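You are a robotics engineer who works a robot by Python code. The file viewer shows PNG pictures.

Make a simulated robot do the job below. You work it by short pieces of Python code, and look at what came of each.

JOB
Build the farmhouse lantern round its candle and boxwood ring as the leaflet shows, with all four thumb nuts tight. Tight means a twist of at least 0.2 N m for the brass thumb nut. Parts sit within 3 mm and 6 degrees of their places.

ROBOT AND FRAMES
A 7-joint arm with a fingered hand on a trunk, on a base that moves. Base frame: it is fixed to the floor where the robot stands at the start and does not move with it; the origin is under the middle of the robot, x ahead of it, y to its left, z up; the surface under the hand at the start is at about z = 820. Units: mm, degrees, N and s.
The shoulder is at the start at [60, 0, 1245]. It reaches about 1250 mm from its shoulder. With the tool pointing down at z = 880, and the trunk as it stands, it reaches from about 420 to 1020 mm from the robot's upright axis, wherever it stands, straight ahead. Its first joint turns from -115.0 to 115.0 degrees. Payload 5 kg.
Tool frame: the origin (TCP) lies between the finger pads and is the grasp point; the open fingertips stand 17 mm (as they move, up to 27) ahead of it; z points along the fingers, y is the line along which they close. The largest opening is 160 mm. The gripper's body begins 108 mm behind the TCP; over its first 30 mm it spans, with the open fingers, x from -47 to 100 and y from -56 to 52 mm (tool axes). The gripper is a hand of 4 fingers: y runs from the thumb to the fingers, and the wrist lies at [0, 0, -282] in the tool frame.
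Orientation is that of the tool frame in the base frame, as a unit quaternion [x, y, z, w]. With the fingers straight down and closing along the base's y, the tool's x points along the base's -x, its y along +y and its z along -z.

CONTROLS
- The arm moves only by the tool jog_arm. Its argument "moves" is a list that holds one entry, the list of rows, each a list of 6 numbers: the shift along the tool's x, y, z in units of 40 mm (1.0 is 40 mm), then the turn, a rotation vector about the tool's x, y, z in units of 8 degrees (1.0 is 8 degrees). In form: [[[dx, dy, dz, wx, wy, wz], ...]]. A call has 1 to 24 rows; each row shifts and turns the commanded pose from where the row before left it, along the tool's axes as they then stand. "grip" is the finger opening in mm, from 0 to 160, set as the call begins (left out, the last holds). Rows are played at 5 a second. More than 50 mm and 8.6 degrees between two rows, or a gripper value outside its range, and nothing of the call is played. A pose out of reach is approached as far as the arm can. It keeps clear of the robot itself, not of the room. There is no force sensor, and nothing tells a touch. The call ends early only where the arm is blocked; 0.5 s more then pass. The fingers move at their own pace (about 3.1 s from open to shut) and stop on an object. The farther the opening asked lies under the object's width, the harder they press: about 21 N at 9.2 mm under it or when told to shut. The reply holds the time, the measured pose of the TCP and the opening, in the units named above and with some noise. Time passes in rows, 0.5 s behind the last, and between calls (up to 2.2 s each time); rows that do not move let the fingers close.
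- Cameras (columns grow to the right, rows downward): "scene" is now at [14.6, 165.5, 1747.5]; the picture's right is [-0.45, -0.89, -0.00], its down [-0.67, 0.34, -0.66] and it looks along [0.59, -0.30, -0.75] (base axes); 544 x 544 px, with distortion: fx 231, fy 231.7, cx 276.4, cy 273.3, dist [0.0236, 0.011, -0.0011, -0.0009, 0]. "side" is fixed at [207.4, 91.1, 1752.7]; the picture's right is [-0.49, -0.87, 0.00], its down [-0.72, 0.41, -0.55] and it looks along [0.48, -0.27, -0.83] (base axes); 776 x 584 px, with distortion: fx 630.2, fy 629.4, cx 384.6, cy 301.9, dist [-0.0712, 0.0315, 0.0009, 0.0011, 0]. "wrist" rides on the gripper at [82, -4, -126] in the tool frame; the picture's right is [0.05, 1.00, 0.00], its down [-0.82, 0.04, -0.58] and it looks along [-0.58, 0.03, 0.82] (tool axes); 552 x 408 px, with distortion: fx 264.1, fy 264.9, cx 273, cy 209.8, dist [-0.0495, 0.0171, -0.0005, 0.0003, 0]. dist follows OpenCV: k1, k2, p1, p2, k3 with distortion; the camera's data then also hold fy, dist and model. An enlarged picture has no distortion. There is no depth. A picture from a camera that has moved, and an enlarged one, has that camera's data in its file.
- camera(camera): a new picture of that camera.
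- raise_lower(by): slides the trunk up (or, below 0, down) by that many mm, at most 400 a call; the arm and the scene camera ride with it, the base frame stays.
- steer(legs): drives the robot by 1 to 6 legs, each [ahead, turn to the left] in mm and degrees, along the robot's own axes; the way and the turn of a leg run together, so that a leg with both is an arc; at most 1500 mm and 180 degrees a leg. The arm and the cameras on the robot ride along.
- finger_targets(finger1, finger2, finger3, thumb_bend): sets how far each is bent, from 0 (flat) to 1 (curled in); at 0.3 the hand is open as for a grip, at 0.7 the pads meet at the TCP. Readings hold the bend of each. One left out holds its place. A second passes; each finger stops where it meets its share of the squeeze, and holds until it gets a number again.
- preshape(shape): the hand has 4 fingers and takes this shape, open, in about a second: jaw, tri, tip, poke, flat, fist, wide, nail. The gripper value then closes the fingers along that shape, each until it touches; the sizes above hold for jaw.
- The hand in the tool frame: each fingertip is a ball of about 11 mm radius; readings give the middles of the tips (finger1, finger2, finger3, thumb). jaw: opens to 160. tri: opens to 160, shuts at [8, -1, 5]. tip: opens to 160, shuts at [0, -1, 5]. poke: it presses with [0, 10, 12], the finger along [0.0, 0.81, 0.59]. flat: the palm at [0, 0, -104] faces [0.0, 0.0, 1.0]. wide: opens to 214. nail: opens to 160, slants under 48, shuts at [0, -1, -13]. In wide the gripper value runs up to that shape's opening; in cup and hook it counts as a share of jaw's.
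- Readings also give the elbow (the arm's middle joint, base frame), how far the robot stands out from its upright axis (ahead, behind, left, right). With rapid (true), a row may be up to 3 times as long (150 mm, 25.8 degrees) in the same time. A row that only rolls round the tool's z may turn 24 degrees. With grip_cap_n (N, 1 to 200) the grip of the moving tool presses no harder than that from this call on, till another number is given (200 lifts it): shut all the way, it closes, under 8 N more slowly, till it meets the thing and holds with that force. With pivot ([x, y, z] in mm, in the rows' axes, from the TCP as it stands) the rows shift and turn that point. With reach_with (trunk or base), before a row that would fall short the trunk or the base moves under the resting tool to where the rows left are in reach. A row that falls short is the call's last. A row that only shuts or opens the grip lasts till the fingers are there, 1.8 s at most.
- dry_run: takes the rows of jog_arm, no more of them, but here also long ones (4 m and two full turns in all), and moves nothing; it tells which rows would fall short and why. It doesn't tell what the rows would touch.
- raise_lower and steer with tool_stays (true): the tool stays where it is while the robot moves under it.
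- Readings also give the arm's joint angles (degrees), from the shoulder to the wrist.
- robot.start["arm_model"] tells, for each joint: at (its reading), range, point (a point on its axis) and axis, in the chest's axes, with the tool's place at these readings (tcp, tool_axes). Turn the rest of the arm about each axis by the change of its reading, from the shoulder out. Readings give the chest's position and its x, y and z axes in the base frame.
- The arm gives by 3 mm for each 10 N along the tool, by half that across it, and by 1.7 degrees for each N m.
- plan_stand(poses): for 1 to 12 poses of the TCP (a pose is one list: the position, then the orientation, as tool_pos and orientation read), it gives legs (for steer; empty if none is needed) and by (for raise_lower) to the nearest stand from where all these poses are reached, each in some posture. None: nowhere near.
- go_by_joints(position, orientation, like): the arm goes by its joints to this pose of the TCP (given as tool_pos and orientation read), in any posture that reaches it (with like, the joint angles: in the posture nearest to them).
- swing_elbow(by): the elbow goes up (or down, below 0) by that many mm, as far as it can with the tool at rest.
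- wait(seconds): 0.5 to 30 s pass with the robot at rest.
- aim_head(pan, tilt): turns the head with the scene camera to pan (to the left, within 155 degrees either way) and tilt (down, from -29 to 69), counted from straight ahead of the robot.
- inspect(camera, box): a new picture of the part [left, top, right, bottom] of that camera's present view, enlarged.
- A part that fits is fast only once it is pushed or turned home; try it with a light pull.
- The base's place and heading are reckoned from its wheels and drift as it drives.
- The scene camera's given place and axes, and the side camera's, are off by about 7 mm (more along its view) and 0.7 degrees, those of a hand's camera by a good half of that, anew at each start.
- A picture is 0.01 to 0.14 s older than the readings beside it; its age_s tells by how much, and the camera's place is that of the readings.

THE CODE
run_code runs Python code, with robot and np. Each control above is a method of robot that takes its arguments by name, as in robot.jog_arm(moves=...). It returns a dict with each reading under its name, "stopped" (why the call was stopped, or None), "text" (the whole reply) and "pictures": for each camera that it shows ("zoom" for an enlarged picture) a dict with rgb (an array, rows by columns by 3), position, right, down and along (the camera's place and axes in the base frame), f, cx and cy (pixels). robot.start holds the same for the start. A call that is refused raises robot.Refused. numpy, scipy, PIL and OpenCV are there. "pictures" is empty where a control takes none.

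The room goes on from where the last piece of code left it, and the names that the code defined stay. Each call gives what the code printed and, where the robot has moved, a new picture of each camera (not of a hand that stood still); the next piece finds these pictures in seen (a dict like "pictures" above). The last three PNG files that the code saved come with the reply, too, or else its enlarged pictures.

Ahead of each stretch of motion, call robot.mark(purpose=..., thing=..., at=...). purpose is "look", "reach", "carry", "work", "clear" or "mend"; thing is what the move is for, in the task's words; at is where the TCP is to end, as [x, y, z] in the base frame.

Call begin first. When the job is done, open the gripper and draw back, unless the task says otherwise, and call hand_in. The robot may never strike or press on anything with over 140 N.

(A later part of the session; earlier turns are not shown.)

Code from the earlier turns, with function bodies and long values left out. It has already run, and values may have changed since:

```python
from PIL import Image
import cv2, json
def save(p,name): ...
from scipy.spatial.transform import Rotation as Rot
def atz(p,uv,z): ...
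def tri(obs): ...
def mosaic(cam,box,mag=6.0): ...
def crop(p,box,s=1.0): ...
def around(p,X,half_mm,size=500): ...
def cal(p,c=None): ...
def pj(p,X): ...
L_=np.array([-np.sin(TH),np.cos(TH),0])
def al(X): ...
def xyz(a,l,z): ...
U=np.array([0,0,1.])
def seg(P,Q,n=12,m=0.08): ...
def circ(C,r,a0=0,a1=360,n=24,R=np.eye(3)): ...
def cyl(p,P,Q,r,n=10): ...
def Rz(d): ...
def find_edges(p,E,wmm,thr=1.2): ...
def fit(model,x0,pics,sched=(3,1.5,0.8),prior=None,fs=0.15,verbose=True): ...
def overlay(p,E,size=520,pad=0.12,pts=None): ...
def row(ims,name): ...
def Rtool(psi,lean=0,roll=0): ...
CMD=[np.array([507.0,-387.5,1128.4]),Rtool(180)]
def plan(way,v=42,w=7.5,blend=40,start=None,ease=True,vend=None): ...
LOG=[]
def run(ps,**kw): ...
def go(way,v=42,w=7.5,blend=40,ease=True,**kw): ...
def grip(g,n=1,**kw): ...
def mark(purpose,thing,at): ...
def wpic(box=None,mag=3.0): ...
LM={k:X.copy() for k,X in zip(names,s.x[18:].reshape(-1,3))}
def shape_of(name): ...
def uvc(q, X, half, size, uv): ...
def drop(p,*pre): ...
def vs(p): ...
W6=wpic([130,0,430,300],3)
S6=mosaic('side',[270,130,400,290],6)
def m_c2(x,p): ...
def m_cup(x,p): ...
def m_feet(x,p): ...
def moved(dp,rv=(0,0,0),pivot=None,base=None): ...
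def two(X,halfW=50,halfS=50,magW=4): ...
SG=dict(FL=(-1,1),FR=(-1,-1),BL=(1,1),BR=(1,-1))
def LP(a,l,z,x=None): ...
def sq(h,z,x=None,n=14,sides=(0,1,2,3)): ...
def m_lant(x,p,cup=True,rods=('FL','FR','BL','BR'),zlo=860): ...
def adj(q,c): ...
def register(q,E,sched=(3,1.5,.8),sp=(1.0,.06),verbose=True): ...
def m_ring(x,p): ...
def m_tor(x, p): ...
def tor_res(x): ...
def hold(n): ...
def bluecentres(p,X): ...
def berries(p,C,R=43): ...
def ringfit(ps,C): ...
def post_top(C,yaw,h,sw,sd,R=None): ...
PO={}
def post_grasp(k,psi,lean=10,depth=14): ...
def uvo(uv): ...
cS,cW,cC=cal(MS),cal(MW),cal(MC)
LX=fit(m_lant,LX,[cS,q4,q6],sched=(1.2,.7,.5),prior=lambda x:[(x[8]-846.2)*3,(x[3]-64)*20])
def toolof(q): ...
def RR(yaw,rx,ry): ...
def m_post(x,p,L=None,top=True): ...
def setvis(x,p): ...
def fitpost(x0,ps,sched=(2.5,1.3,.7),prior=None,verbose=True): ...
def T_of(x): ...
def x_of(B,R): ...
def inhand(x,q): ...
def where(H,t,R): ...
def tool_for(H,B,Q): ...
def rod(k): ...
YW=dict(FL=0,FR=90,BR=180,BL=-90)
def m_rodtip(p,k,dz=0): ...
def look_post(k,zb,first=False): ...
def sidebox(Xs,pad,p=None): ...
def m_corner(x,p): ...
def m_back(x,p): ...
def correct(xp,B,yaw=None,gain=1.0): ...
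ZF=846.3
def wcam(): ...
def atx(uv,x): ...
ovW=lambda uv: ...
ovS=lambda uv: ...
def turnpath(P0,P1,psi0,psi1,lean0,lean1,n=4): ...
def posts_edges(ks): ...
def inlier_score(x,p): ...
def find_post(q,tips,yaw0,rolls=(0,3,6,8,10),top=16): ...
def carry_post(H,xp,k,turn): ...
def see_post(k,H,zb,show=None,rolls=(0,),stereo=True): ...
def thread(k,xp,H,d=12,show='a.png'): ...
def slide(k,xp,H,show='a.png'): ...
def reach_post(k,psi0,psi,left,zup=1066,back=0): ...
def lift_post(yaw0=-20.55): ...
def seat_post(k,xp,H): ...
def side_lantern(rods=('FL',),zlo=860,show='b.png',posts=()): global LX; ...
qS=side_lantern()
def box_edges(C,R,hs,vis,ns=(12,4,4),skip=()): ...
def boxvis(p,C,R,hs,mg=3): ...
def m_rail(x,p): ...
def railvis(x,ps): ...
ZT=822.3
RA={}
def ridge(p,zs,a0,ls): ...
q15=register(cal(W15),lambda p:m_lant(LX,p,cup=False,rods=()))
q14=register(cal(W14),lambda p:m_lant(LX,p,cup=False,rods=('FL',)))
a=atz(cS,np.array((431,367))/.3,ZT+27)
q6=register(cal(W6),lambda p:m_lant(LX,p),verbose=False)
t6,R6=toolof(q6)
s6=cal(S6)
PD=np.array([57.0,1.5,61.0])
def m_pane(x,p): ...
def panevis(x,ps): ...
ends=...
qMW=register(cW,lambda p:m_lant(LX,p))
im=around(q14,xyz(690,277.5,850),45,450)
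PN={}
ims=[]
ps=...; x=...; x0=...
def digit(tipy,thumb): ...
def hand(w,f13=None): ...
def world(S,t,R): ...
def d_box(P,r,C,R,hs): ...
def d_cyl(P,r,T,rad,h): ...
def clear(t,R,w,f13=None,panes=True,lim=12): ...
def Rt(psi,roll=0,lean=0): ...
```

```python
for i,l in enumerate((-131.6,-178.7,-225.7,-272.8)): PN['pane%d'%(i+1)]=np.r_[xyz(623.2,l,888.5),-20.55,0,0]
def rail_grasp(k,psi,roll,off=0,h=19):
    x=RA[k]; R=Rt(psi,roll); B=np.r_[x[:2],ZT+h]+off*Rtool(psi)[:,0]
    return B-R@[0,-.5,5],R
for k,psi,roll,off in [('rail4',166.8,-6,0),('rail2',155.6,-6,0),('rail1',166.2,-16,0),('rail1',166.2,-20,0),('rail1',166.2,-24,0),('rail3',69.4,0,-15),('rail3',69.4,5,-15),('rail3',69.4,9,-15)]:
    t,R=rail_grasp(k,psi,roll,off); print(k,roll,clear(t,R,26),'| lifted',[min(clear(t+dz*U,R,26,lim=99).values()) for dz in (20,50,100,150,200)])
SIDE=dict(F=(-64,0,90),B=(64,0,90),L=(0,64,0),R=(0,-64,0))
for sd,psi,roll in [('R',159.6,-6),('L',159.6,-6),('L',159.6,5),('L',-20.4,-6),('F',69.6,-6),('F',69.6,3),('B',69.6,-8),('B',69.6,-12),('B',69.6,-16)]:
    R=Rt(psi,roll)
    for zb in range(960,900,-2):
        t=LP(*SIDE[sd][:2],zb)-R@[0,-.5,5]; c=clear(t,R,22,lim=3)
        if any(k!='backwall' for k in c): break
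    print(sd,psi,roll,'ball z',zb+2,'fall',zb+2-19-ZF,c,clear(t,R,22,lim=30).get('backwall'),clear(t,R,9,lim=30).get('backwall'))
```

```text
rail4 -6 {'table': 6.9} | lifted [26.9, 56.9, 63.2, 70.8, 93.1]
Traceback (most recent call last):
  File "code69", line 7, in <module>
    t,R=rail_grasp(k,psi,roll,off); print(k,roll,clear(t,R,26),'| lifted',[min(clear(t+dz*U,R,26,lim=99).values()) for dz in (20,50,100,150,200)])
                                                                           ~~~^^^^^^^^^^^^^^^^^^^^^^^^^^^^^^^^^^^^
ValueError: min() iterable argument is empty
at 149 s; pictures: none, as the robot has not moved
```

```python
for k,psi,roll,off in [('rail2',155.6,-6,0),('rail1',166.2,-16,0),('rail1',166.2,-20,0),('rail1',166.2,-24,0),('rail3',69.4,0,-15),('rail3',69.4,5,-15),('rail3',69.4,9,-15)]:
    t,R=rail_grasp(k,psi,roll,off); print(k,roll,clear(t,R,26),'| lifted',[min(clear(t+dz*U,R,26,lim=9999).values()) for dz in (20,50,100,150,200,250)])
SIDE=dict(F=(-64,0,90),B=(64,0,90),L=(0,64,0),R=(0,-64,0))
for sd,psi,roll in [('R',159.6,-6),('L',159.6,-6),('L',159.6,5),('L',-20.4,-6),('F',69.6,-6),('F',69.6,3),('B',69.6,-8),('B',69.6,-12),('B',69.6,-16)]:
    R=Rt(psi,roll)
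    for zb in range(960,900,-2):
        t=LP(*SIDE[sd][:2],zb)-R@[0,-.5,5]; c=clear(t,R,22,lim=3)
        if any(k!='backwall' for k in c): break
    print(sd,psi,roll,'ball z',zb+2,'fall',round(zb+2-19-ZF),c,clear(t,R,22,lim=30).get('backwall'),clear(t,R,9,lim=30).get('backwall'))
```

```text
rail2 -6 {'table': 6.9} | lifted [17.9, 18.0, 34.4, 64.1, 101.8, 146.0]
rail1 -16 {'table': 2.6, 'leaflet': 3.7} | lifted [-0.4, -0.8, 7.6, 24.7, 43.8, 65.4]
rail1 -20 {'table': 1.0, 'leaflet': 8.6} | lifted [3.8, 4.1, 9.8, 26.2, 44.7, 66.3]
rail1 -24 {'table': -0.6} | lifted [8.6, 8.7, 12.2, 27.6, 45.6, 67.2]
rail3 0 {'table': 7.0, 'pane3': 2.8, 'pane4': 2.3, 'rack': 1.1} | lifted [4.2, 4.2, 11.8, 40.2, 86.7, 135.5]
rail3 5 {'table': 4.8, 'pane3': 5.9, 'pane4': 4.2, 'rack': 4.0} | lifted [4.2, 4.8, 12.9, 42.1, 88.8, 137.7]
rail3 9 {'table': 3.2, 'pane3': 5.9, 'pane4': 4.2, 'rack': 5.9} | lifted [4.2, 4.8, 13.9, 43.7, 90.5, 139.4]
R 159.6 -6 ball z 936 fall 71 {'candle': 1.9} None None
L 159.6 -6 ball z 938 fall 73 {'candle': 2.8} None None
L 159.6 5 ball z 930 fall 65 {'candle': 2.7} None None
L -20.4 -6 ball z 936 fall 71 {'candle': 1.9} None None
F 69.6 -6 ball z 936 fall 71 {'candle': 1.9} None None
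F 69.6 3 ball z 942 fall 77 {'candle': 2.1} None None
B 69.6 -8 ball z 938 fall 73 {'candle': 2.0} 3.1 6.6
B 69.6 -12 ball z 940 fall 75 {'candle': 1.7} 7.5 10.8
B 69.6 -16 ball z 944 fall 79 {'candle': 2.9} 12.1 15.2
at 149 s; pictures: none, as the robot has not moved
```

```python
def check_path(ps,w,lim=3,**k):
    worst={}
    for t,R in ps:
        for a,b in clear(t,R,w,lim=lim,**k).items(): worst[a]=min(b,worst.get(a,99))
    return worst
def see_rail(x0,ps,sched=(3,1.5,.7),prior=None):
    railvis(x0,ps); x=fit(m_rail,x0,ps,sched=sched,prior=prior); print('  rail',al(x[:3]),'yaw',x[3].round(2),'tilt',al(np.r_[x[4:6],0])[:2]); return x
def at_rail(k,Pg,Rg):
    q=cal(wpic([180,40,380,280],3)); x=see_rail(RA[k][:6],[q],sched=(5,3,1.5,.7),prior=lambda x:[x[4]*3,x[5]*3]); t,R=toolof(q)
    d=(x[:3]-RA[k][:3])-(t-Pg); print('  rail seen minus planned, relative to hand',al(d),'in tool',Rg.T@d); return q,x,d
top=np.r_[CMD[0][:2],1066]
mark('clear','corner post',top)
run(hold(4)+plan([(top,CMD[1])],v=30)[:-1],grip=44)
Pg,Rg=rail_grasp('rail4',166.8,-6)
ps=plan([(Pg+np.array([0,0,190]),Rt(195,-3,3)),(Pg+70*U,Rg),(Pg+14*U,Rg),(Pg,Rg)],v=[36,36,24,10],w=8,blend=[60,30,8,0]); print(check_path(ps,36,10))
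mark('reach','rail',Pg)
run(ps,grip=28)
q,x,d=at_rail('rail4',Pg,Rg); row([overlay(q,m_rail(x,q),450)],'a.png')
```

```text
t 152.0 al [ 851.49  199.71 1059.  ] err(al) [ 0.6  -2.98 -0.14] rot [-0.06 -0.18 -0.02] w 44.0 J [  32   56   39   71  -24   64 -157] stop None
{'table': 6.3}
 t 155.8 al [724.48 214.69 844.5 ] err(al) [ 1.75 -1.53 -1.82] rot [-0.16 -0.28 -0.04] w 29.8 J [ 17  55  14  97 -11  29 -76] stop None
  wrist found 98 / 99 inl 86 med 0.08
  rail [724.35 215.82 834.44] yaw -13.21 tilt [ 0.01 -0.01]
  rail seen minus planned, relative to hand [-1.1   0.91  4.44] in tool [ 0.96  1.51 -4.3 ]
at 156 s; pictures: scene, wrist, side, a.png
```

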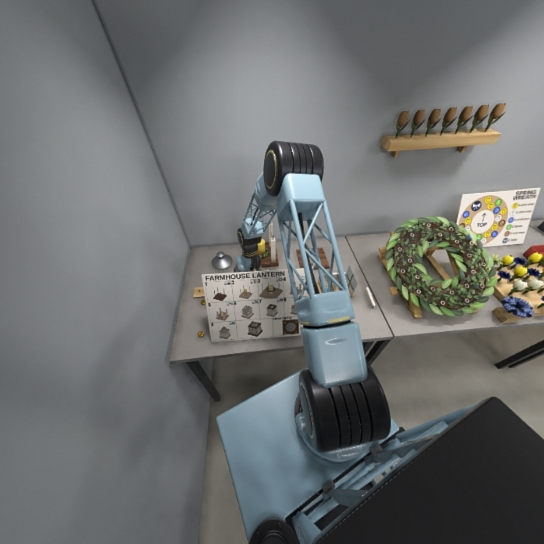

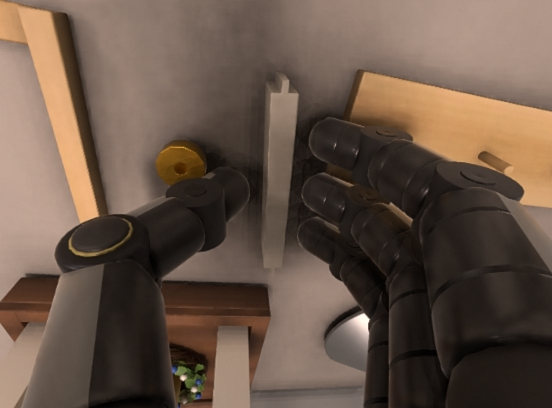

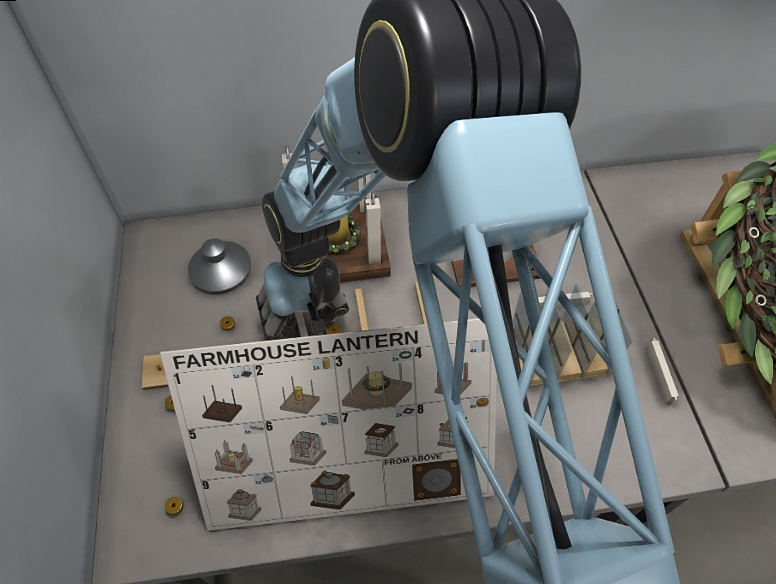

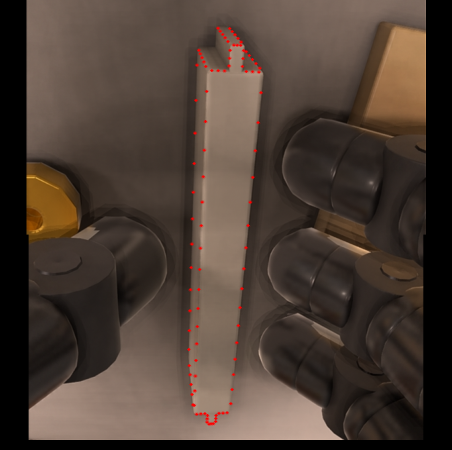

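```python
def rebias(n=10):
    e=np.mean([p-c for c,_,p,_,_ in LOG[-n:]],0); print('bias',al(e)); CMD[0]=CMD[0]+e
    LOG[:]=[(c+e,a,p,b,j) for c,a,p,b,j in LOG]
rebias(14)
def lift_rail(x,q,way,v):
    H=inhand(x,q); grip(2); r=grip(2,2)
    r=go(way(),v=v,blend=15); print(r['fingertips'])
    q=cal(wpic([200,40,360,280],3.2)); t,R=toolof(q); x=find_part(m_rail,railvis,where(H,t,R),[q],R,t); H=inhand(x,q); print('  in hand',H[0]); return q,x,H
def score(model,x,p):
    E=model(x,p); t_,n,ok,mm=find_edges(p,E,.7); return int((ok&(abs(((pj(p,E[:,:3])-t_)*n).sum(1)*mm)<.3)).sum())
def find_part(model,visf,x0,ps,R,t,rolls=(-5,0,5),dys=(-2,0,2),sched=(2.5,1.3,.7)):
    best=None; visf(x0,ps)
    for a in rolls:
        for dy in dys:
            B,Q=T_of(x0); D=Rot.from_rotvec(np.radians(a)*R[:,0]).as_matrix(); C=t+R@[0,0,5.]; x1=x_of(C+D@(B-C)+dy*R[:,1],D@Q); visf(x1,ps)
            x=fit(model,x1,ps,sched=sched,verbose=False); n=sum(score(model,x,p) for p in ps)
            if best is None or n>best[0]: best=(n,x)
    x=best[1]; visf(x,ps); x=fit(model,x,ps,sched=(.7,),verbose=False)
    print('  inl',[score(model,x,p) for p in ps],'/',[len(model(x,p)) for p in ps],'at',al(x[:3]),'yaw',x[3].round(2),'tilt',al(np.r_[x[4:6],0])[:2]); return x
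mark('carry','rail',LP(0,64,943))
q,x,H=lift_rail(x,q,lambda:[moved(20*U),moved(195*U)],[12,36])
row([overlay(q,m_rail(x,q),450)],'a.png')
```

```text
bias [ 1.26 -1.49 -1.28]
 t 157.4 al [724.2  214.58 844.7 ] err(al) [ 0.21 -0.15 -0.34] rot [-0.16 -0.28 -0.04] w 8.3 J [ 17  55  14  97 -11  29 -76] stop None
   tips [[29.7, 11.4, 6.7], [-0.1, 12.5, 6.2], [-30.1, 13.2, 5.8], [0.0, -17.6, 3.1]] bend [0.69, 0.69, 0.69, 0.67]
 t 157.9 al [724.26 214.71 844.7 ] err(al) [ 0.27 -0.02 -0.34] rot [ 0.17 -0.18 -0.15] w 8.0 J [ 17  55  14  97 -11  29 -76] stop None
   tips [[29.7, 11.4, 6.7], [-0.1, 12.5, 6.2], [-30.1, 13.2, 5.8], [0.0, -17.6, 3.1]] bend [0.69, 0.69, 0.69, 0.67]
 t 160.2 al [ 724.06  214.96 1038.8 ] err(al) [ 0.06  0.22 -1.24] rot [ 0.17 -0.18 -0.15] w 8.0 J [ 20  38  17  98  -7  44 -78] stop None
[[29.7, 11.4, 6.7], [-0.1, 12.5, 6.2], [-30.1, 13.2, 5.8], [0.0, -17.6, 3.1]]
  inl [94] / [99] at [ 723.02  213.26 1031.84] yaw -12.75 tilt [-0.96 -0.53]
  in hand [ 1.1  -1.53  8.49]
at 160 s; pictures: scene, wrist, side, a.png
```

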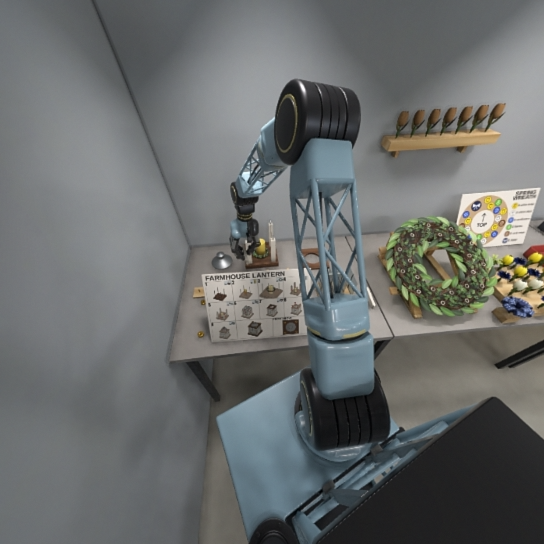

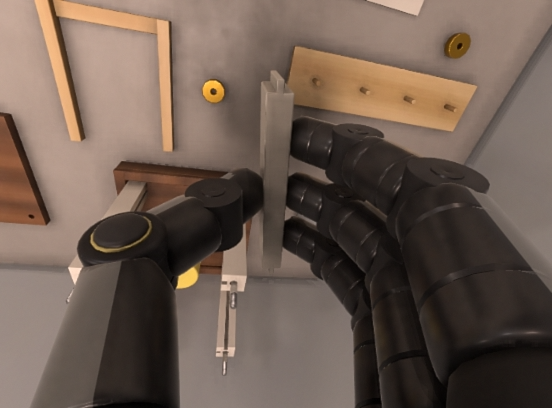

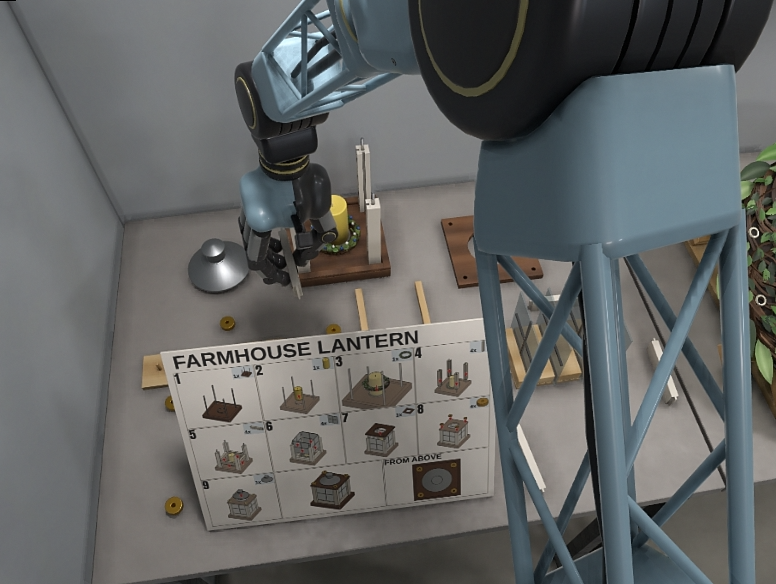

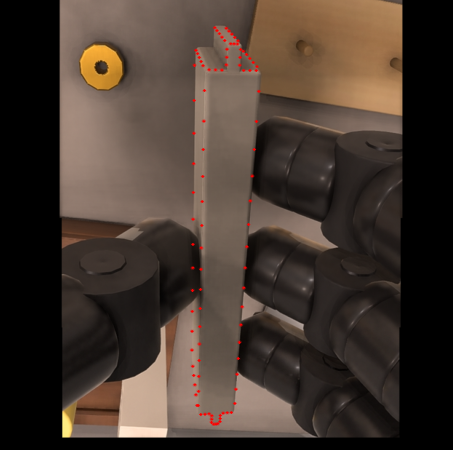

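```python
ZP=ZF+149.5
PS={k:np.r_[rod(k)[:2],LX[2]+YW[k]] for k in SG}
ENDS=dict(L=('FL','BL'),R=('FR','BR'),F=('FL','FR'),B=('BL','BR'))
def m_ptop(x,p=None): return post_top(np.r_[x[:2],ZP],x[2],10.95,2.32,5.0)
def m_tips(p,ks=SG): return np.vstack([np.vstack([circ(rod(k),2,n=10),cyl(p,rod(k)-2*U,rod(k)-24*U,3,8)]) for k in ks])
def m_static(p): return np.vstack([sq(LX[6],LX[5]),sq(LX[7],LX[5]),m_tips(p),m_tips(p)]+[m_ptop(PS[k]) for k in SG])
def slot(k,k2):
    """mouth-to-bottom middle of the slot of post k that faces post k2"""
    x=PS[k]; d=rod(k2)-rod(k); R=Rz(x[2]); dirs=[R[:,0],-R[:,1]]; e=max(dirs,key=lambda v:v@d); return np.r_[x[:2],ZP]+e*8.0
def gap(sd):
    a,b=ENDS[sd]; A,B=slot(a,b),slot(b,a); d=B-A; return (A+B)/2,np.degrees(np.arctan2(d[1],d[0])),np.linalg.norm(d)
def near(yaw,ref): return ref+(yaw-ref+90)%180-90
def views(sd,zhi=1040,wbox=(170,20,400,400)):
    a,b=ENDS[sd]
    qW=cal(wpic(list(wbox),3)); qS=cal(mosaic('side',sidebox([np.r_[rod(k)[:2],z] for k in (a,b) for z in (960,zhi)],14),6)); return qW,qS
def refit_posts(ks,ps):
    for k in ks:
        x0=PS[k].copy(); x=fit(m_ptop,x0,ps,sched=(1.3,.8,.5),prior=lambda x:[(x[0]-rod(k)[0])*.3,(x[1]-rod(k)[1])*.3,(x[2]-x0[2])*.05],verbose=False); PS[k]=x
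        print('  post',k,'off rod',al(np.r_[x[:2],0]-rod(k))[:2],'yaw',round(x[2]-LX[2]-YW[k],2),'inl',[score(m_ptop,x,p) for p in ps])
def see_in(sd,H,model=None,visf=None,show='a.png',first=False,rolls=(-3,0,3),zhi=1040,useS=True):
    model=model or m_rail; visf=visf or railvis
    qW,qS=views(sd,zhi)
    if first and useS: refit_posts(ENDS[sd],[qS])
    qW=register(qW,m_static,sched=(3,1.5,.8,.5)); ps=[qW,qS] if useS else [qW]
    if first: refit_posts(ENDS[sd],ps); qW=register(qW,m_static,sched=(.8,.5),verbose=False); ps[0]=qW
    t,R=toolof(qW); print('  tool-cmd',al(t-CMD[0])); x0=where(H,t,R)
    x=find_part(model,visf,x0,ps,R,t,rolls=rolls,dys=(0,)); C,yw,L=gap(sd); yw=near(yw,x[3]); e=Rz(yw).T@(x[:3]-C)
    print('  off slots: along %.2f across %.2f z %.1f yaw %.2f tilt(long,cross)'%(e[0],e[1],x[2],x[3]-yw),(Rz(yw).T@np.r_[x[4:6],0])[:2],'span %.1f'%L,'slip',al(x[:3]-x0[:3]))
    if show:
        visf(x,[qS]); row([overlay(p,np.vstack([model(x,p)]+[m_ptop(PS[k]) for k in ENDS[sd]]),560,.05) for p in (qW,qS)],show)
    return x,inhand(x,qW)
C,yw,L=gap('L'); Q=Rz(near(yw,x[3]))
way=[tool_for(H,xyz(790,208,1050),Q),tool_for(H,np.r_[C[:2],1050],Q),tool_for(H,np.r_[C[:2],ZP+13.5+6],Q)]
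ps=plan(way,v=[30,30,12],blend=[30,8,0]); print(check_path(ps,9,8)); run(ps)
x,H=see_in('L',H,first=True)
```

```text
{}
 t 162.9 al [ 914.54  206.78 1024.4 ] err(al) [0.94 1.21 0.5 ] rot [-0.16 -0.27 -0.36] w 8.0 J [ 18  58  15  61  -7  61 -76] stop None
  post FL off rod [-0.28 -0.62] yaw -1.36 inl [45]
  post BL off rod [-0.2   0.41] yaw -0.08 inl [24]
 reg [-0.12 -0.14  0.32] [ 0.02 -0.03  0.14] inl 170 / 189
  post FL off rod [-0.27 -0.61] yaw -1.13 inl [48, 45]
  post BL off rod [-0.17  0.48] yaw -0.94 inl [19, 22]
  tool-cmd [-0.54  0.17 -0.02]
  inl [87, 81] / [99, 99] at [ 912.02  205.24 1015.22] yaw -20.63 tilt [ 0.08 -0.23]
  off slots: along -0.22 across 0.27 z 1015.2 yaw -1.00 tilt(long,cross) [ 0.07 -0.23] span 112.1 slip [ 0.07  0.04 -0.06]
at 163 s; pictures: scene, wrist, side, a.png
```

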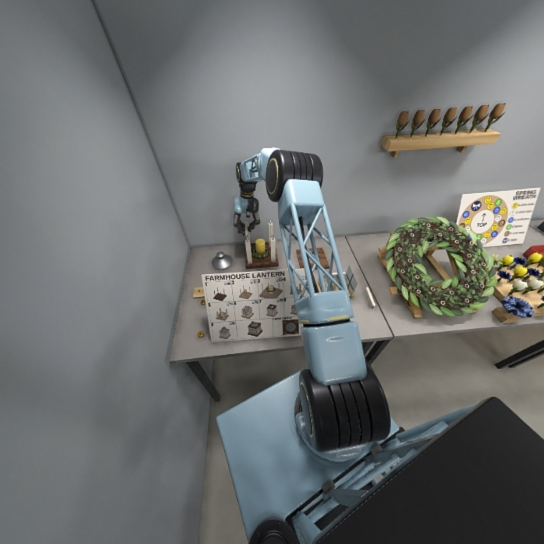

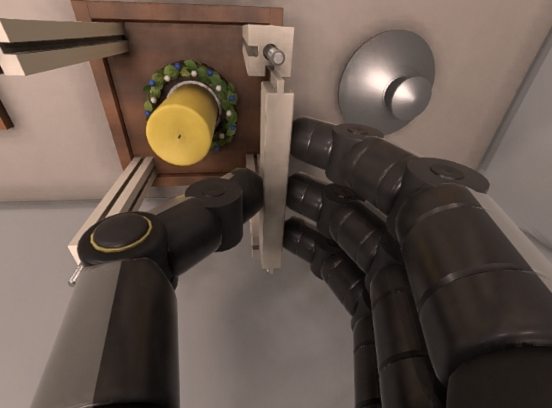

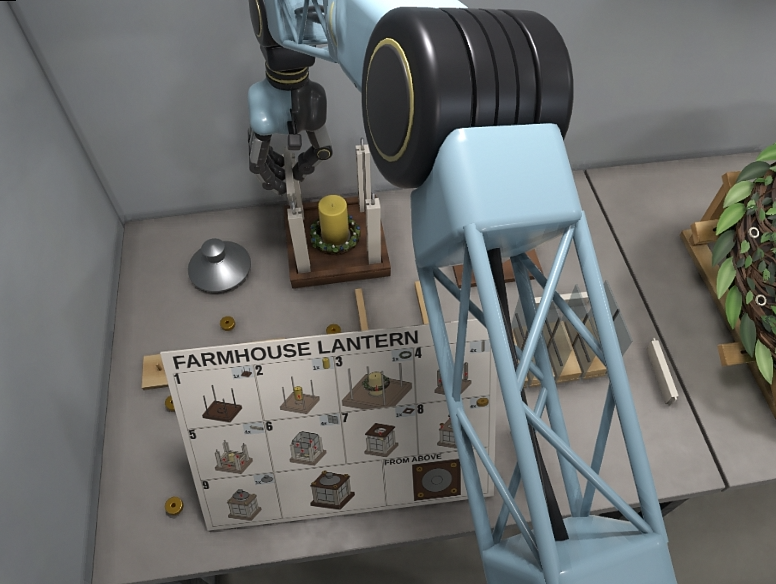

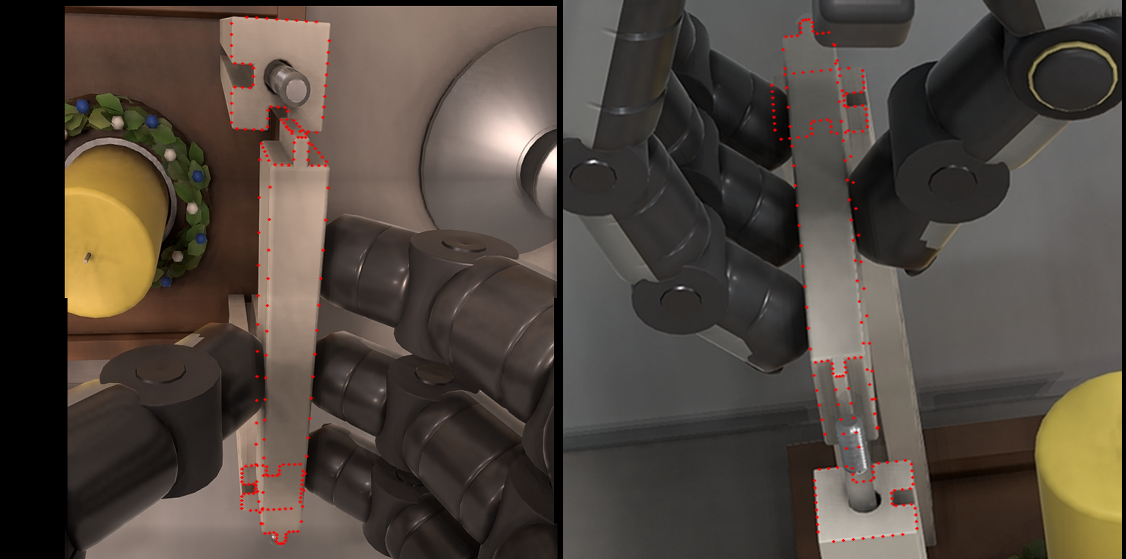

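```python
refit_posts(('BL','BR','FR'),[qS])
def aim(sd,x,z,gain=1.0):
    C,yw,L=gap(sd); return correct(x,np.r_[C[:2],z],near(yw,x[3]),gain)
def enter(sd,x,H,hh=13.5,d=10,**k):
    w1=aim(sd,x,ZP+hh+2.5); r=go([w1,(w1[0]-(d+2.5)*U,w1[1])],v=[2.5,4],w=1,blend=0,ease=False); return see_in(sd,H,**k)
print(gap('L'))
x,H=enter('L',x,H)
```

```text
post BL off rod [-0.28  0.15] yaw -0.84 inl [48]
  post BR off rod [ 0.36 -0.55] yaw -0.15 inl [38]
  post FR off rod [-0.01  0.49] yaw -0.38 inl [46]
(array([ 925. , -135.7,  995.8]), np.float64(-19.807594845787197), np.float64(111.99793874782564))
 t 164.2 al [ 913.13  204.31 1008.8 ] err(al) [-0.66 -0.86  0.82] rot [-0.09 -0.56 -0.24] w 8.4 J [ 18  59  15  61  -7  60 -77] stop None
 reg [-1.6   0.98 -0.48] [0.   0.03 0.04] inl 183 / 197
  tool-cmd [0.08 0.24 0.49]
  inl [86, 69] / [99, 99] at [912.94 204.81 999.86] yaw -19.56 tilt [0.35 0.08]
  off slots: along 0.76 across -0.00 z 999.9 yaw 0.25 tilt(long,cross) [0.35 0.07] span 112.0 slip [ 0.09 -0.07  0.05]
at 164 s; pictures: scene, wrist, side, a.png
```

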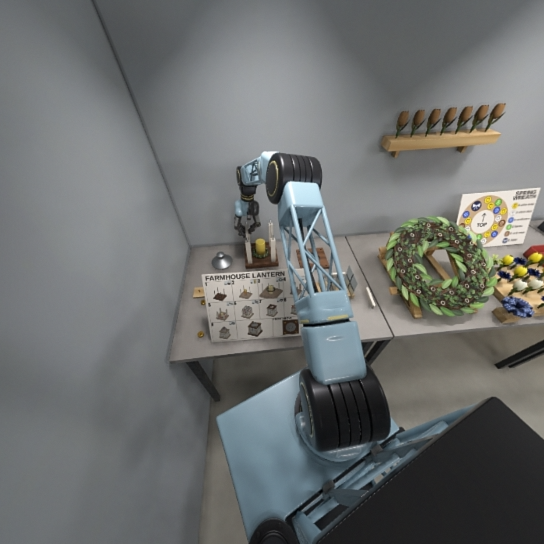

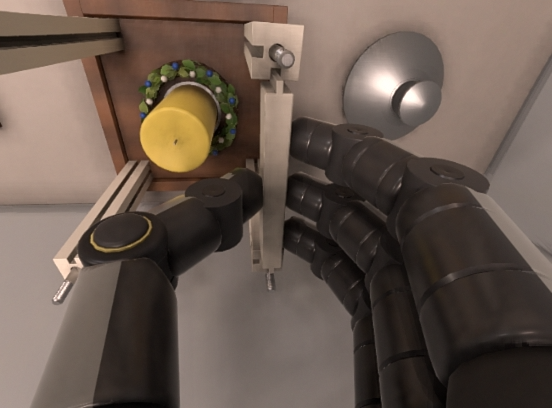

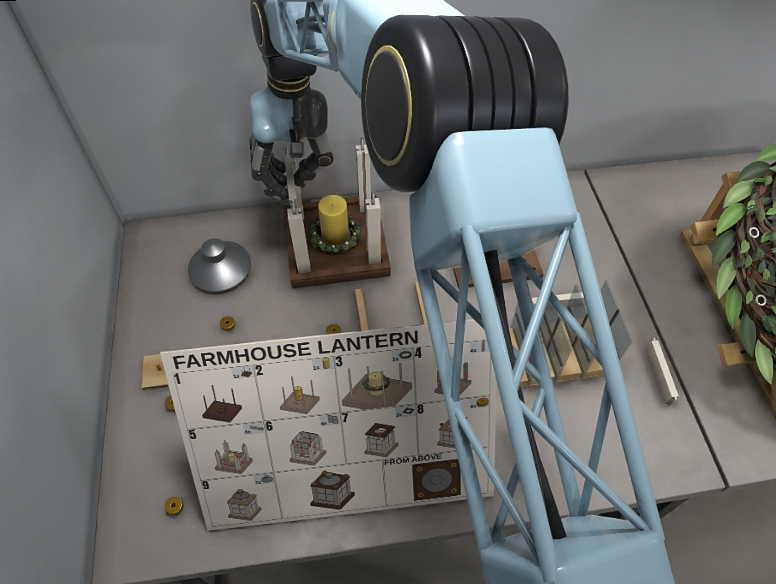

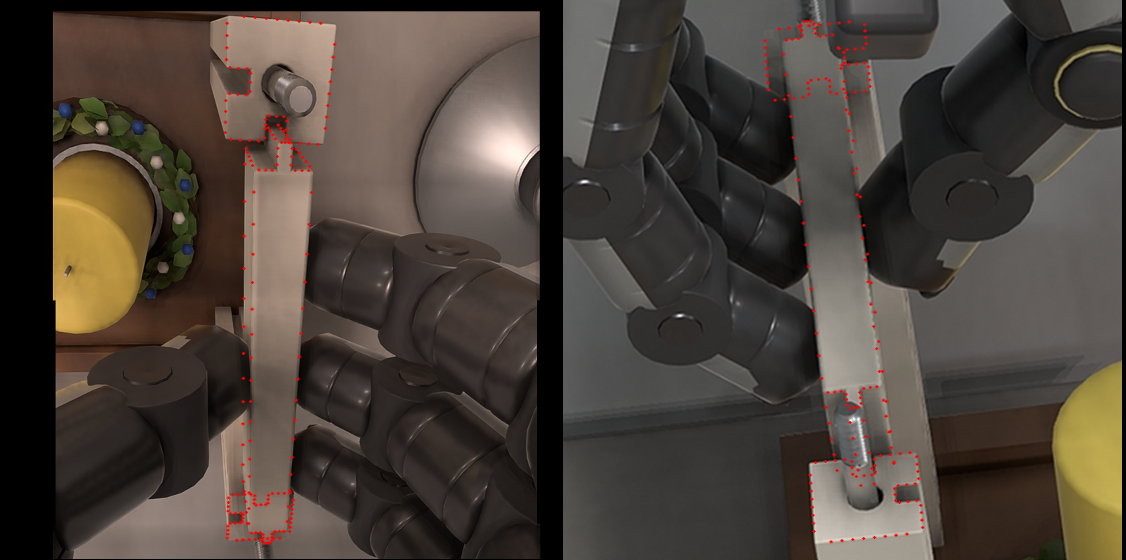

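```python
def lower_rail(sd,x,H,wopen=20):
    C,yw,L=gap(sd); Q=Rz(near(yw,x[3]))
    for z in np.arange(960,900,-1.):
        t,R=tool_for(H,np.r_[C[:2],z],Q); c=clear(t,R,wopen,lim=2.5)
        if any(k!='backwall' for k in c): break
    z+=1; print('release at centre z',z,'fall',z-13.5-ZF,c)
    w0=aim(sd,x,x[2]-12); w=aim(sd,x,z); r=go([w0,w],v=[8,12],w=1,blend=6); return see_in(sd,H,show=None,zhi=1020)
x,H=lower_rail('L',x,H)
assert x[2]<945
mark('clear','rail',np.r_[CMD[0][:2],1060])
r=grip(20,2)
S=cal(mosaic('side',[275,130,405,295],6)); Wv=cal(wpic([130,0,420,300],2))
row([crop(S,[0,0,S['rgb'].shape[1],S['rgb'].shape[0]],.6)['rgb'],Wv['rgb']],'a.png')
```

```text
release at centre z 931.0 fall 71.20000000000005 {'candle': 2.4}
 t 166.2 al [912.57 204.95 938.2 ] err(al) [-0.46 -0.25 -0.92] rot [-0.26 -0.22 -0.08] w 8.4 J [ 18  63  14  61  -8  56 -77] stop None
 reg [-0.68  1.49 -0.67] [-0.65 -0.09  0.23] inl 164 / 178
  tool-cmd [-0.2  -0.49  0.3 ]
  inl [74, 19] / [99, 99] at [911.52 203.91 931.2 ] yaw -19.44 tilt [-0.82  0.45]
  off slots: along -0.69 across -0.88 z 931.2 yaw 0.36 tilt(long,cross) [-0.81  0.46] span 112.0 slip [-0.39 -0.03  0.37]
 t 167.7 al [912.53 205.04 938.3 ] err(al) [-0.5  -0.16 -0.82] rot [-0.26 -0.22 -0.08] w 20.0 J [ 18  63  14  61  -8  56 -77] stop None
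   tips [[30.1, 20.1, 6.9], [0.3, 20.5, 6.4], [-29.9, 19.8, 6.0], [0.2, -23.0, 3.5]] bend [0.65, 0.65, 0.65, 0.65]
at 168 s; pictures: scene, wrist, side, a.png
```

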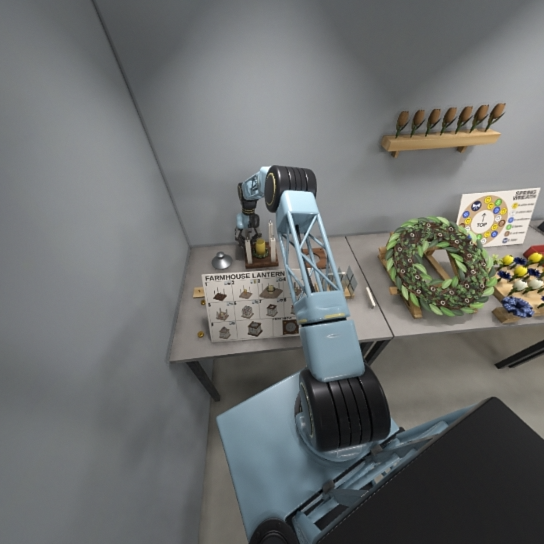

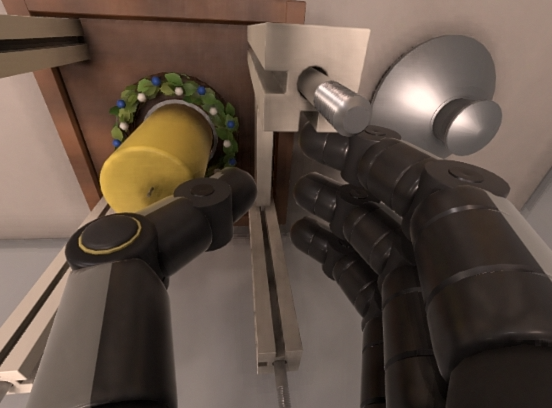

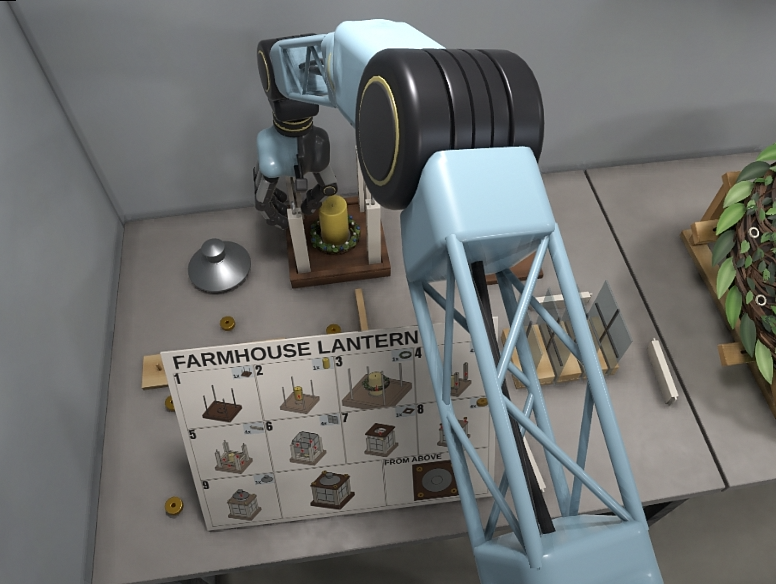

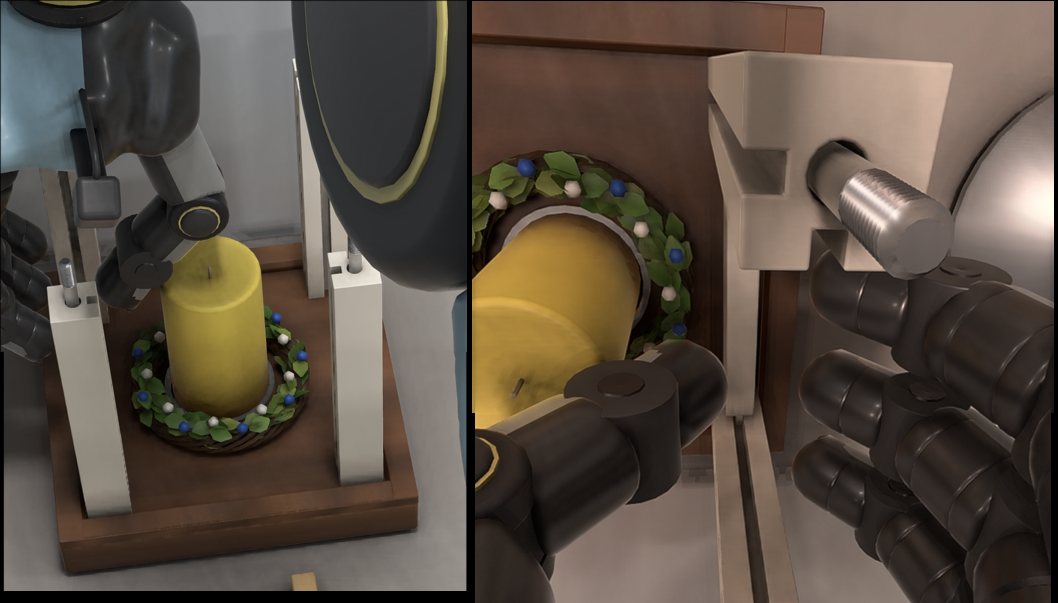

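```python
def rail_seated(sd,q):
    C,yw,L=gap(sd); x=np.r_[C[:2],ZF+13.55,yw,0,0]; railvis(x,[q]); return x
qv=register(Wv,m_static,sched=(3,1.5,.8)); xs=rail_seated('L',qv); row([overlay(qv,m_rail(xs,qv),500,.3)],'a.png')
top=np.r_[CMD[0][:2],1058]
go([(top,CMD[1])],v=26,grip=20)
Pg,Rg=rail_grasp('rail2',155.6,-6)
mark('reach','rail',Pg)
ps=plan([(xyz(860,0,1075),Rt(159,-6)),(xyz(640,-280,1075),Rt(157,-6)),(xyz(556,-350,1010),Rg)],v=42,blend=[80,80,0]); print(check_path(ps,28,25))
run(ps,grip=28)
```

```text
reg [-0.75  0.63 -0.46] [ 0.18 -0.13  0.01] inl 115 / 133
 t 169.6 al [ 913.26  205.64 1059.6 ] err(al) [0.24 0.44 1.6 ] rot [-0.24 -0.34 -0.09] w 20.1 J [ 18  56  15  60  -7  64 -76] stop None
{}
 t 173.8 al [ 555.46 -350.1  1009.7 ] err(al) [-0.54 -0.1  -0.3 ] rot [ 0.22 -0.06 -0.22] w 27.8 J [  70   36   13  107   -4   41 -122] stop None
at 174 s; pictures: scene, wrist, side, a.png
```

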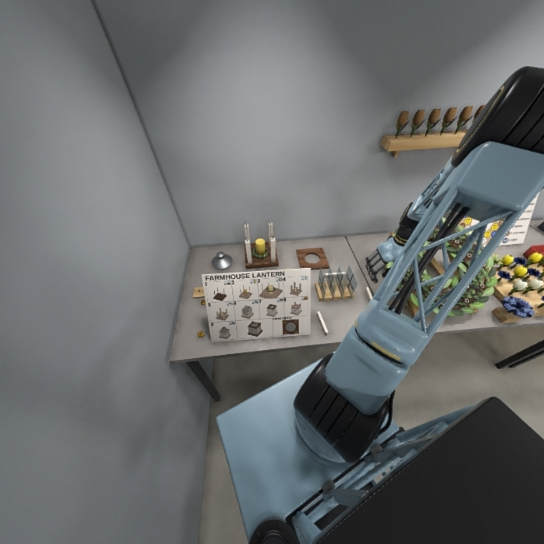

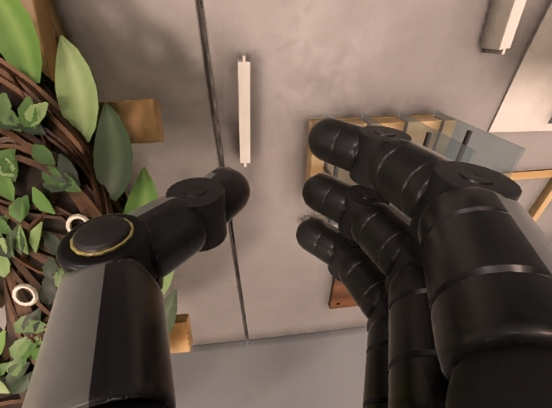

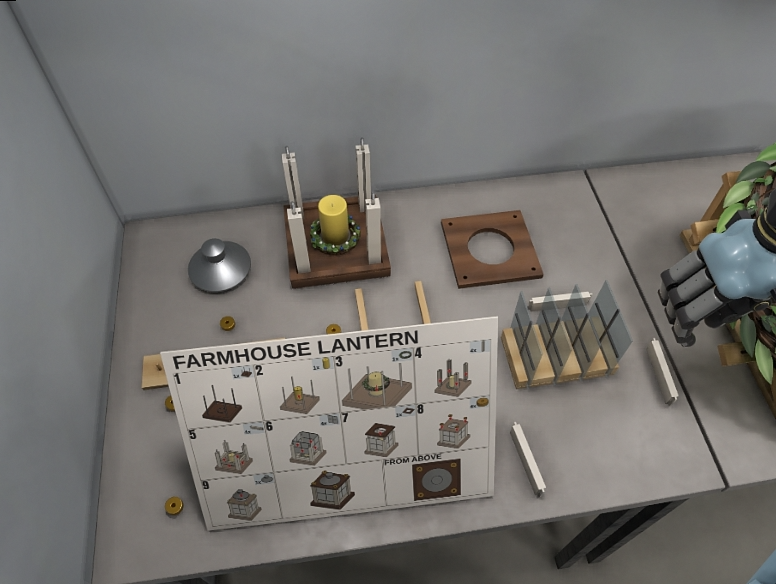

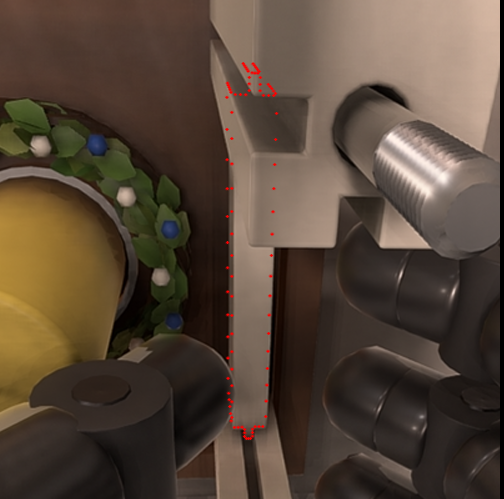

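```python
qS=cal(mosaic('side',[275,130,405,295],6)); refit_posts(SG,[qS])
w=dict(seen['wrist'],cam='wrist'); wq=cal(w); LEAF=[]
for a_,b_ in [((1172,299),(105,102)),((1181,358),(61,36)),((1200,250),(122,200)),((1247,240),(24,294)),((1195,219),(143,167))]:
    X,e=tri([(cS,np.array(a_)/.3),(wq,b_)]); print(al(X),e); LEAF.append(X)
for dz in (0,40,80,120):
    P,r_=world(hand(28),Pg+dz*U,Rg); print(dz,[round((np.linalg.norm(P-X,axis=1)-r_).min()) for X in LEAF])
row([crop(qS,[0,0,qS['rgb'].shape[1],qS['rgb'].shape[0]],.6)['rgb']],'a.png')
```

```text
post FL off rod [-0.4  -0.28] yaw 0.05 inl [45]
  post FR off rod [0.01 0.49] yaw -0.38 inl [47]
  post BL off rod [0.26 0.06] yaw -0.12 inl [50]
  post BR off rod [ 0.4  -0.51] yaw 0.05 inl [49]
[ 474.11 -265.26 1252.28] [38.1, 38.1]
[ 490.09 -303.58 1176.46] [29.0, 29.0]
[ 516.15 -329.55 1170.16] [54.3, 54.3]
[ 767.08 -633.65  892.41] [27.0, 27.0]
[ 459.25 -261.58 1290.28] [59.0, 59.0]
0 [139, 64, 29, 273, 173]
40 [116, 54, 17, 282, 147]
80 [100, 57, 25, 290, 126]
120 [94, 56, 29, 302, 111]
at 174 s; pictures: a.png
```

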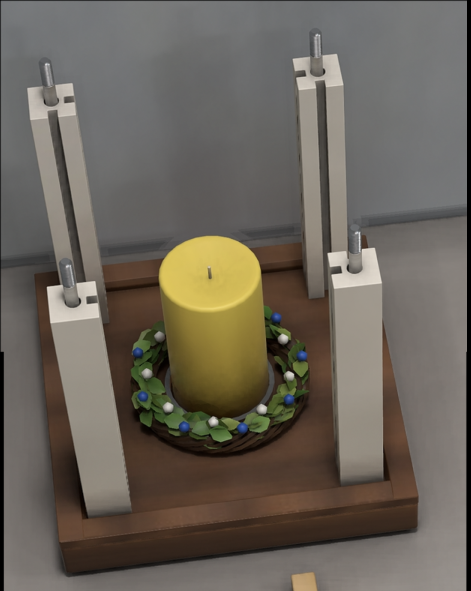

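```python
im=crop(cS,[3850,1050,4300,1800],.8)
for uv,col in (((105,102),(255,0,0)),((122,200),(0,0,255)),((143,167),(255,255,0))):
    for z in range(860,1021,20):
        X=atz(wq,uv,z); u=pj(im,X); cv2.circle(im['rgb'],(int(u[0]),int(u[1])),2,col,-1); cv2.putText(im['rgb'],str(z),(int(u[0])+3,int(u[1])),0,.3,col,1)
    print([al(atz(wq,uv,z)).round().tolist() for z in (880,920,960,1000)])
save(im,'a.png')
```

```text
[[534.0, -482.0, 880.0], [526.0, -462.0, 920.0], [517.0, -443.0, 960.0], [509.0, -423.0, 1000.0]]
[[633.0, -499.0, 880.0], [609.0, -477.0, 920.0], [585.0, -455.0, 960.0], [561.0, -433.0, 1000.0]]
[[597.0, -467.0, 880.0], [578.0, -450.0, 920.0], [560.0, -433.0, 960.0], [542.0, -416.0, 1000.0]]
at 174 s; pictures: a.png
```

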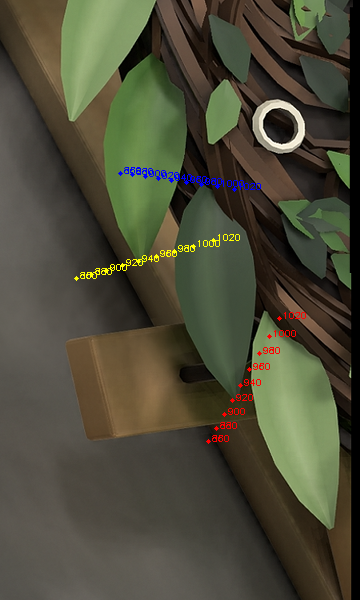

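```python
LEAF=np.array([xyz(525,-460,925),xyz(569,-441,940),xyz(570,-438,985),xyz(600,-432,975),xyz(659,-429,989)])
Pg,Rg=rail_grasp('rail2',155.6,2)
ps=plan([(Pg+8*L_+130*U,Rg),(Pg+8*L_+36*U,Rg),(Pg+16*U,Rg),(Pg,Rg)],v=[30,26,12,8],blend=[20,10,6,0])
print(check_path(ps,28,10),min((np.linalg.norm(world(hand(28),t,R)[0][:,None]-LEAF,axis=2)-hand(28)[:,3:]).min() for t,R in ps))
run(ps)
q,x,d=at_rail('rail2',Pg,Rg); assert abs((Rg.T@d)[1])<3.5 and abs((Rg.T@d)[0])<4
mark('carry','rail',LP(0,-64,940))
q,x,H=lift_rail(x,q,lambda:[moved(16*U),moved(36*U+9*L_),moved(170*U+12*L_)],[10,14,34])
row([overlay(q,m_rail(x,q),400)],'a.png')
```

```text
{'pane4': 1.7, 'table': 6.0} 14.285582004253172
 t 176.2 al [ 559.47 -360.55  846.1 ] err(al) [-1.    0.64 -0.18] rot [ 0.11  0.05 -0.09] w 27.9 J [  61   50    4  108  -13   22 -112] stop None
  wrist found 82 / 82 inl 82 med 0.06
  rail [ 559.76 -363.54  834.72] yaw -24.39 tilt [ 0.   -0.01]
  rail seen minus planned, relative to hand [-0.68 -1.41 -1.14] in tool [ 0.59 -1.41  1.19]
 t 177.5 al [ 559.63 -360.7   846.  ] err(al) [-0.84  0.49 -0.28] rot [ 0.11  0.05 -0.09] w 7.6 J [  61   50    4  108  -13   22 -112] stop None
   tips [[29.9, 11.6, 6.0], [-0.2, 13.5, 7.0], [-29.9, 13.9, 6.6], [0.1, -17.9, 4.8]] bend [0.69, 0.69, 0.68, 0.67]
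 t 178.1 al [ 559.63 -360.7   846.1 ] err(al) [-0.84  0.49 -0.18] rot [ 0.11  0.05 -0.09] w 8.2 J [  61   50    4  108  -13   22 -112] stop None
   tips [[29.9, 11.6, 6.0], [-0.2, 13.5, 7.0], [-29.9, 13.9, 6.6], [0.0, -16.8, 2.8]] bend [0.69, 0.69, 0.69, 0.67]
 t 180.2 al [ 559.94 -349.77 1016.8 ] err(al) [-0.54 -0.57  0.52] rot [ 0.02 -0.08 -0.08] w 8.2 J [  62   33    7  110   -9   36 -114] stop None
[[29.9, 11.6, 6.0], [-0.2, 13.5, 7.0], [-29.9, 13.9, 6.6], [0.0, -16.8, 2.8]]
  inl [78] / [82] at [ 560.58 -350.65 1004.6 ] yaw -23.22 tilt [-5.22 -0.83]
  in hand [-0.04 -0.52 11.42]
at 180 s; pictures: scene, wrist, side, a.png
```

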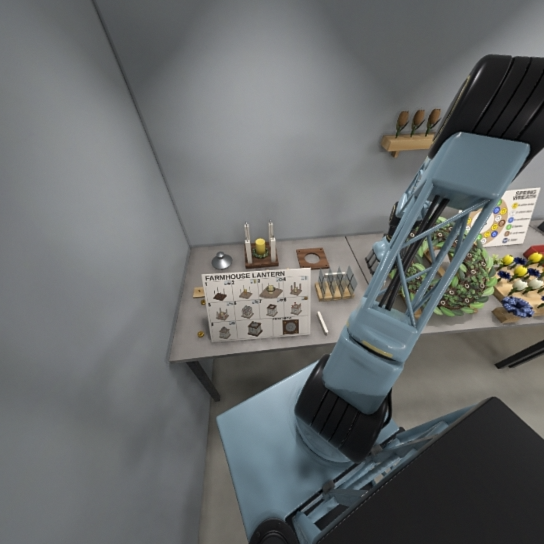

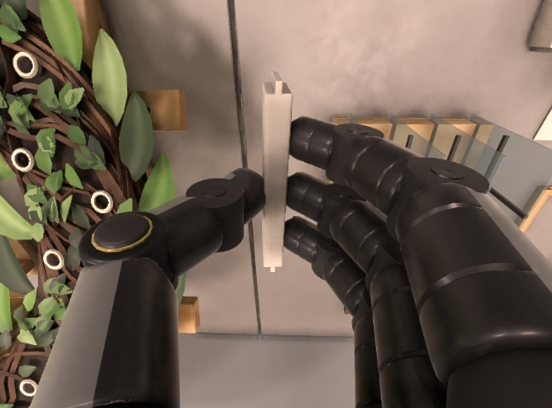

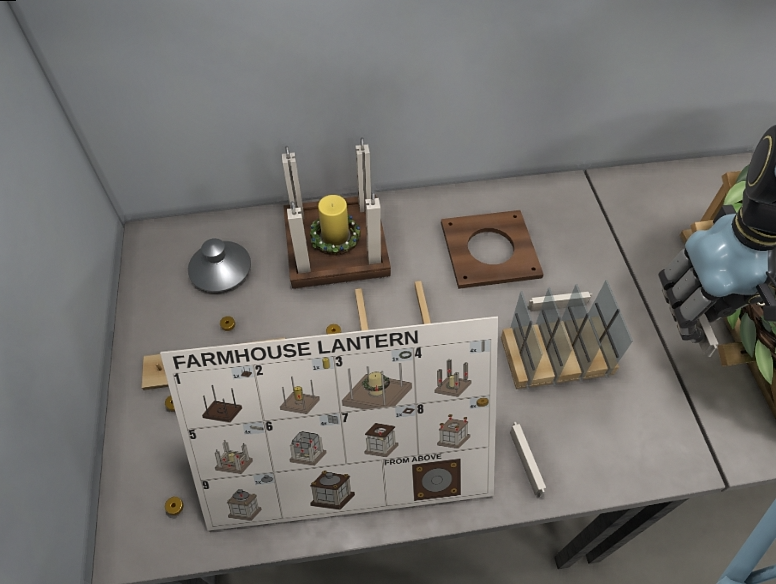

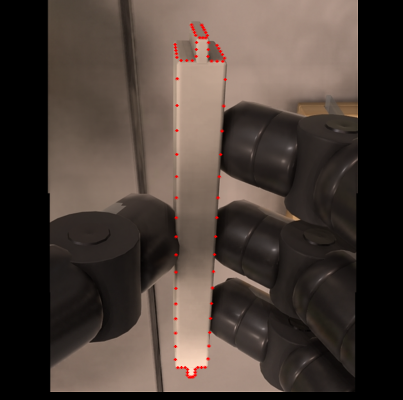

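```python
def safe_run(ps,w,lim=3,ignore=(),**kw):
    c=check_path(ps,w,8); print('clearances',c); assert all(v>=lim for k,v in c.items() if k not in ignore); return run(ps,**kw)
C,yw,L=gap('R'); Q=Rz(near(yw,x[3]))
way=[tool_for(H,xyz(610,-290,1060),Q),tool_for(H,np.r_[C[:2],1052]-30*L_,Q),tool_for(H,np.r_[C[:2],1045],Q),tool_for(H,np.r_[C[:2],ZP+13.5+6],Q)]
safe_run(plan(way,v=[36,42,20,12],blend=[60,25,10,0]),9)
x,H=see_in('R',H,rolls=(-4,-2,0,2))
```

```text
clearances {}
 t 184.5 al [ 913.66   77.36 1026.5 ] err(al) [-0.65  0.45 -0.23] rot [-0.05 -0.14  0.04] w 7.8 J [ 24  56  12  63  -8  62 -82] stop None
 reg [ 0.36 -0.16  0.57] [ 0.06 -0.07 -0.02] inl 178 / 193
  tool-cmd [-1.32  0.83  0.34]
  inl [71, 78] / [82, 99] at [ 912.69   77.48 1016.34] yaw -20.82 tilt [-0.04  0.48]
  off slots: along -1.47 across 0.47 z 1016.3 yaw 0.01 tilt(long,cross) [-0.04  0.49] span 112.4 slip [-0.19 -0.37  0.7 ]
at 184 s; pictures: scene, wrist, side, a.png
```

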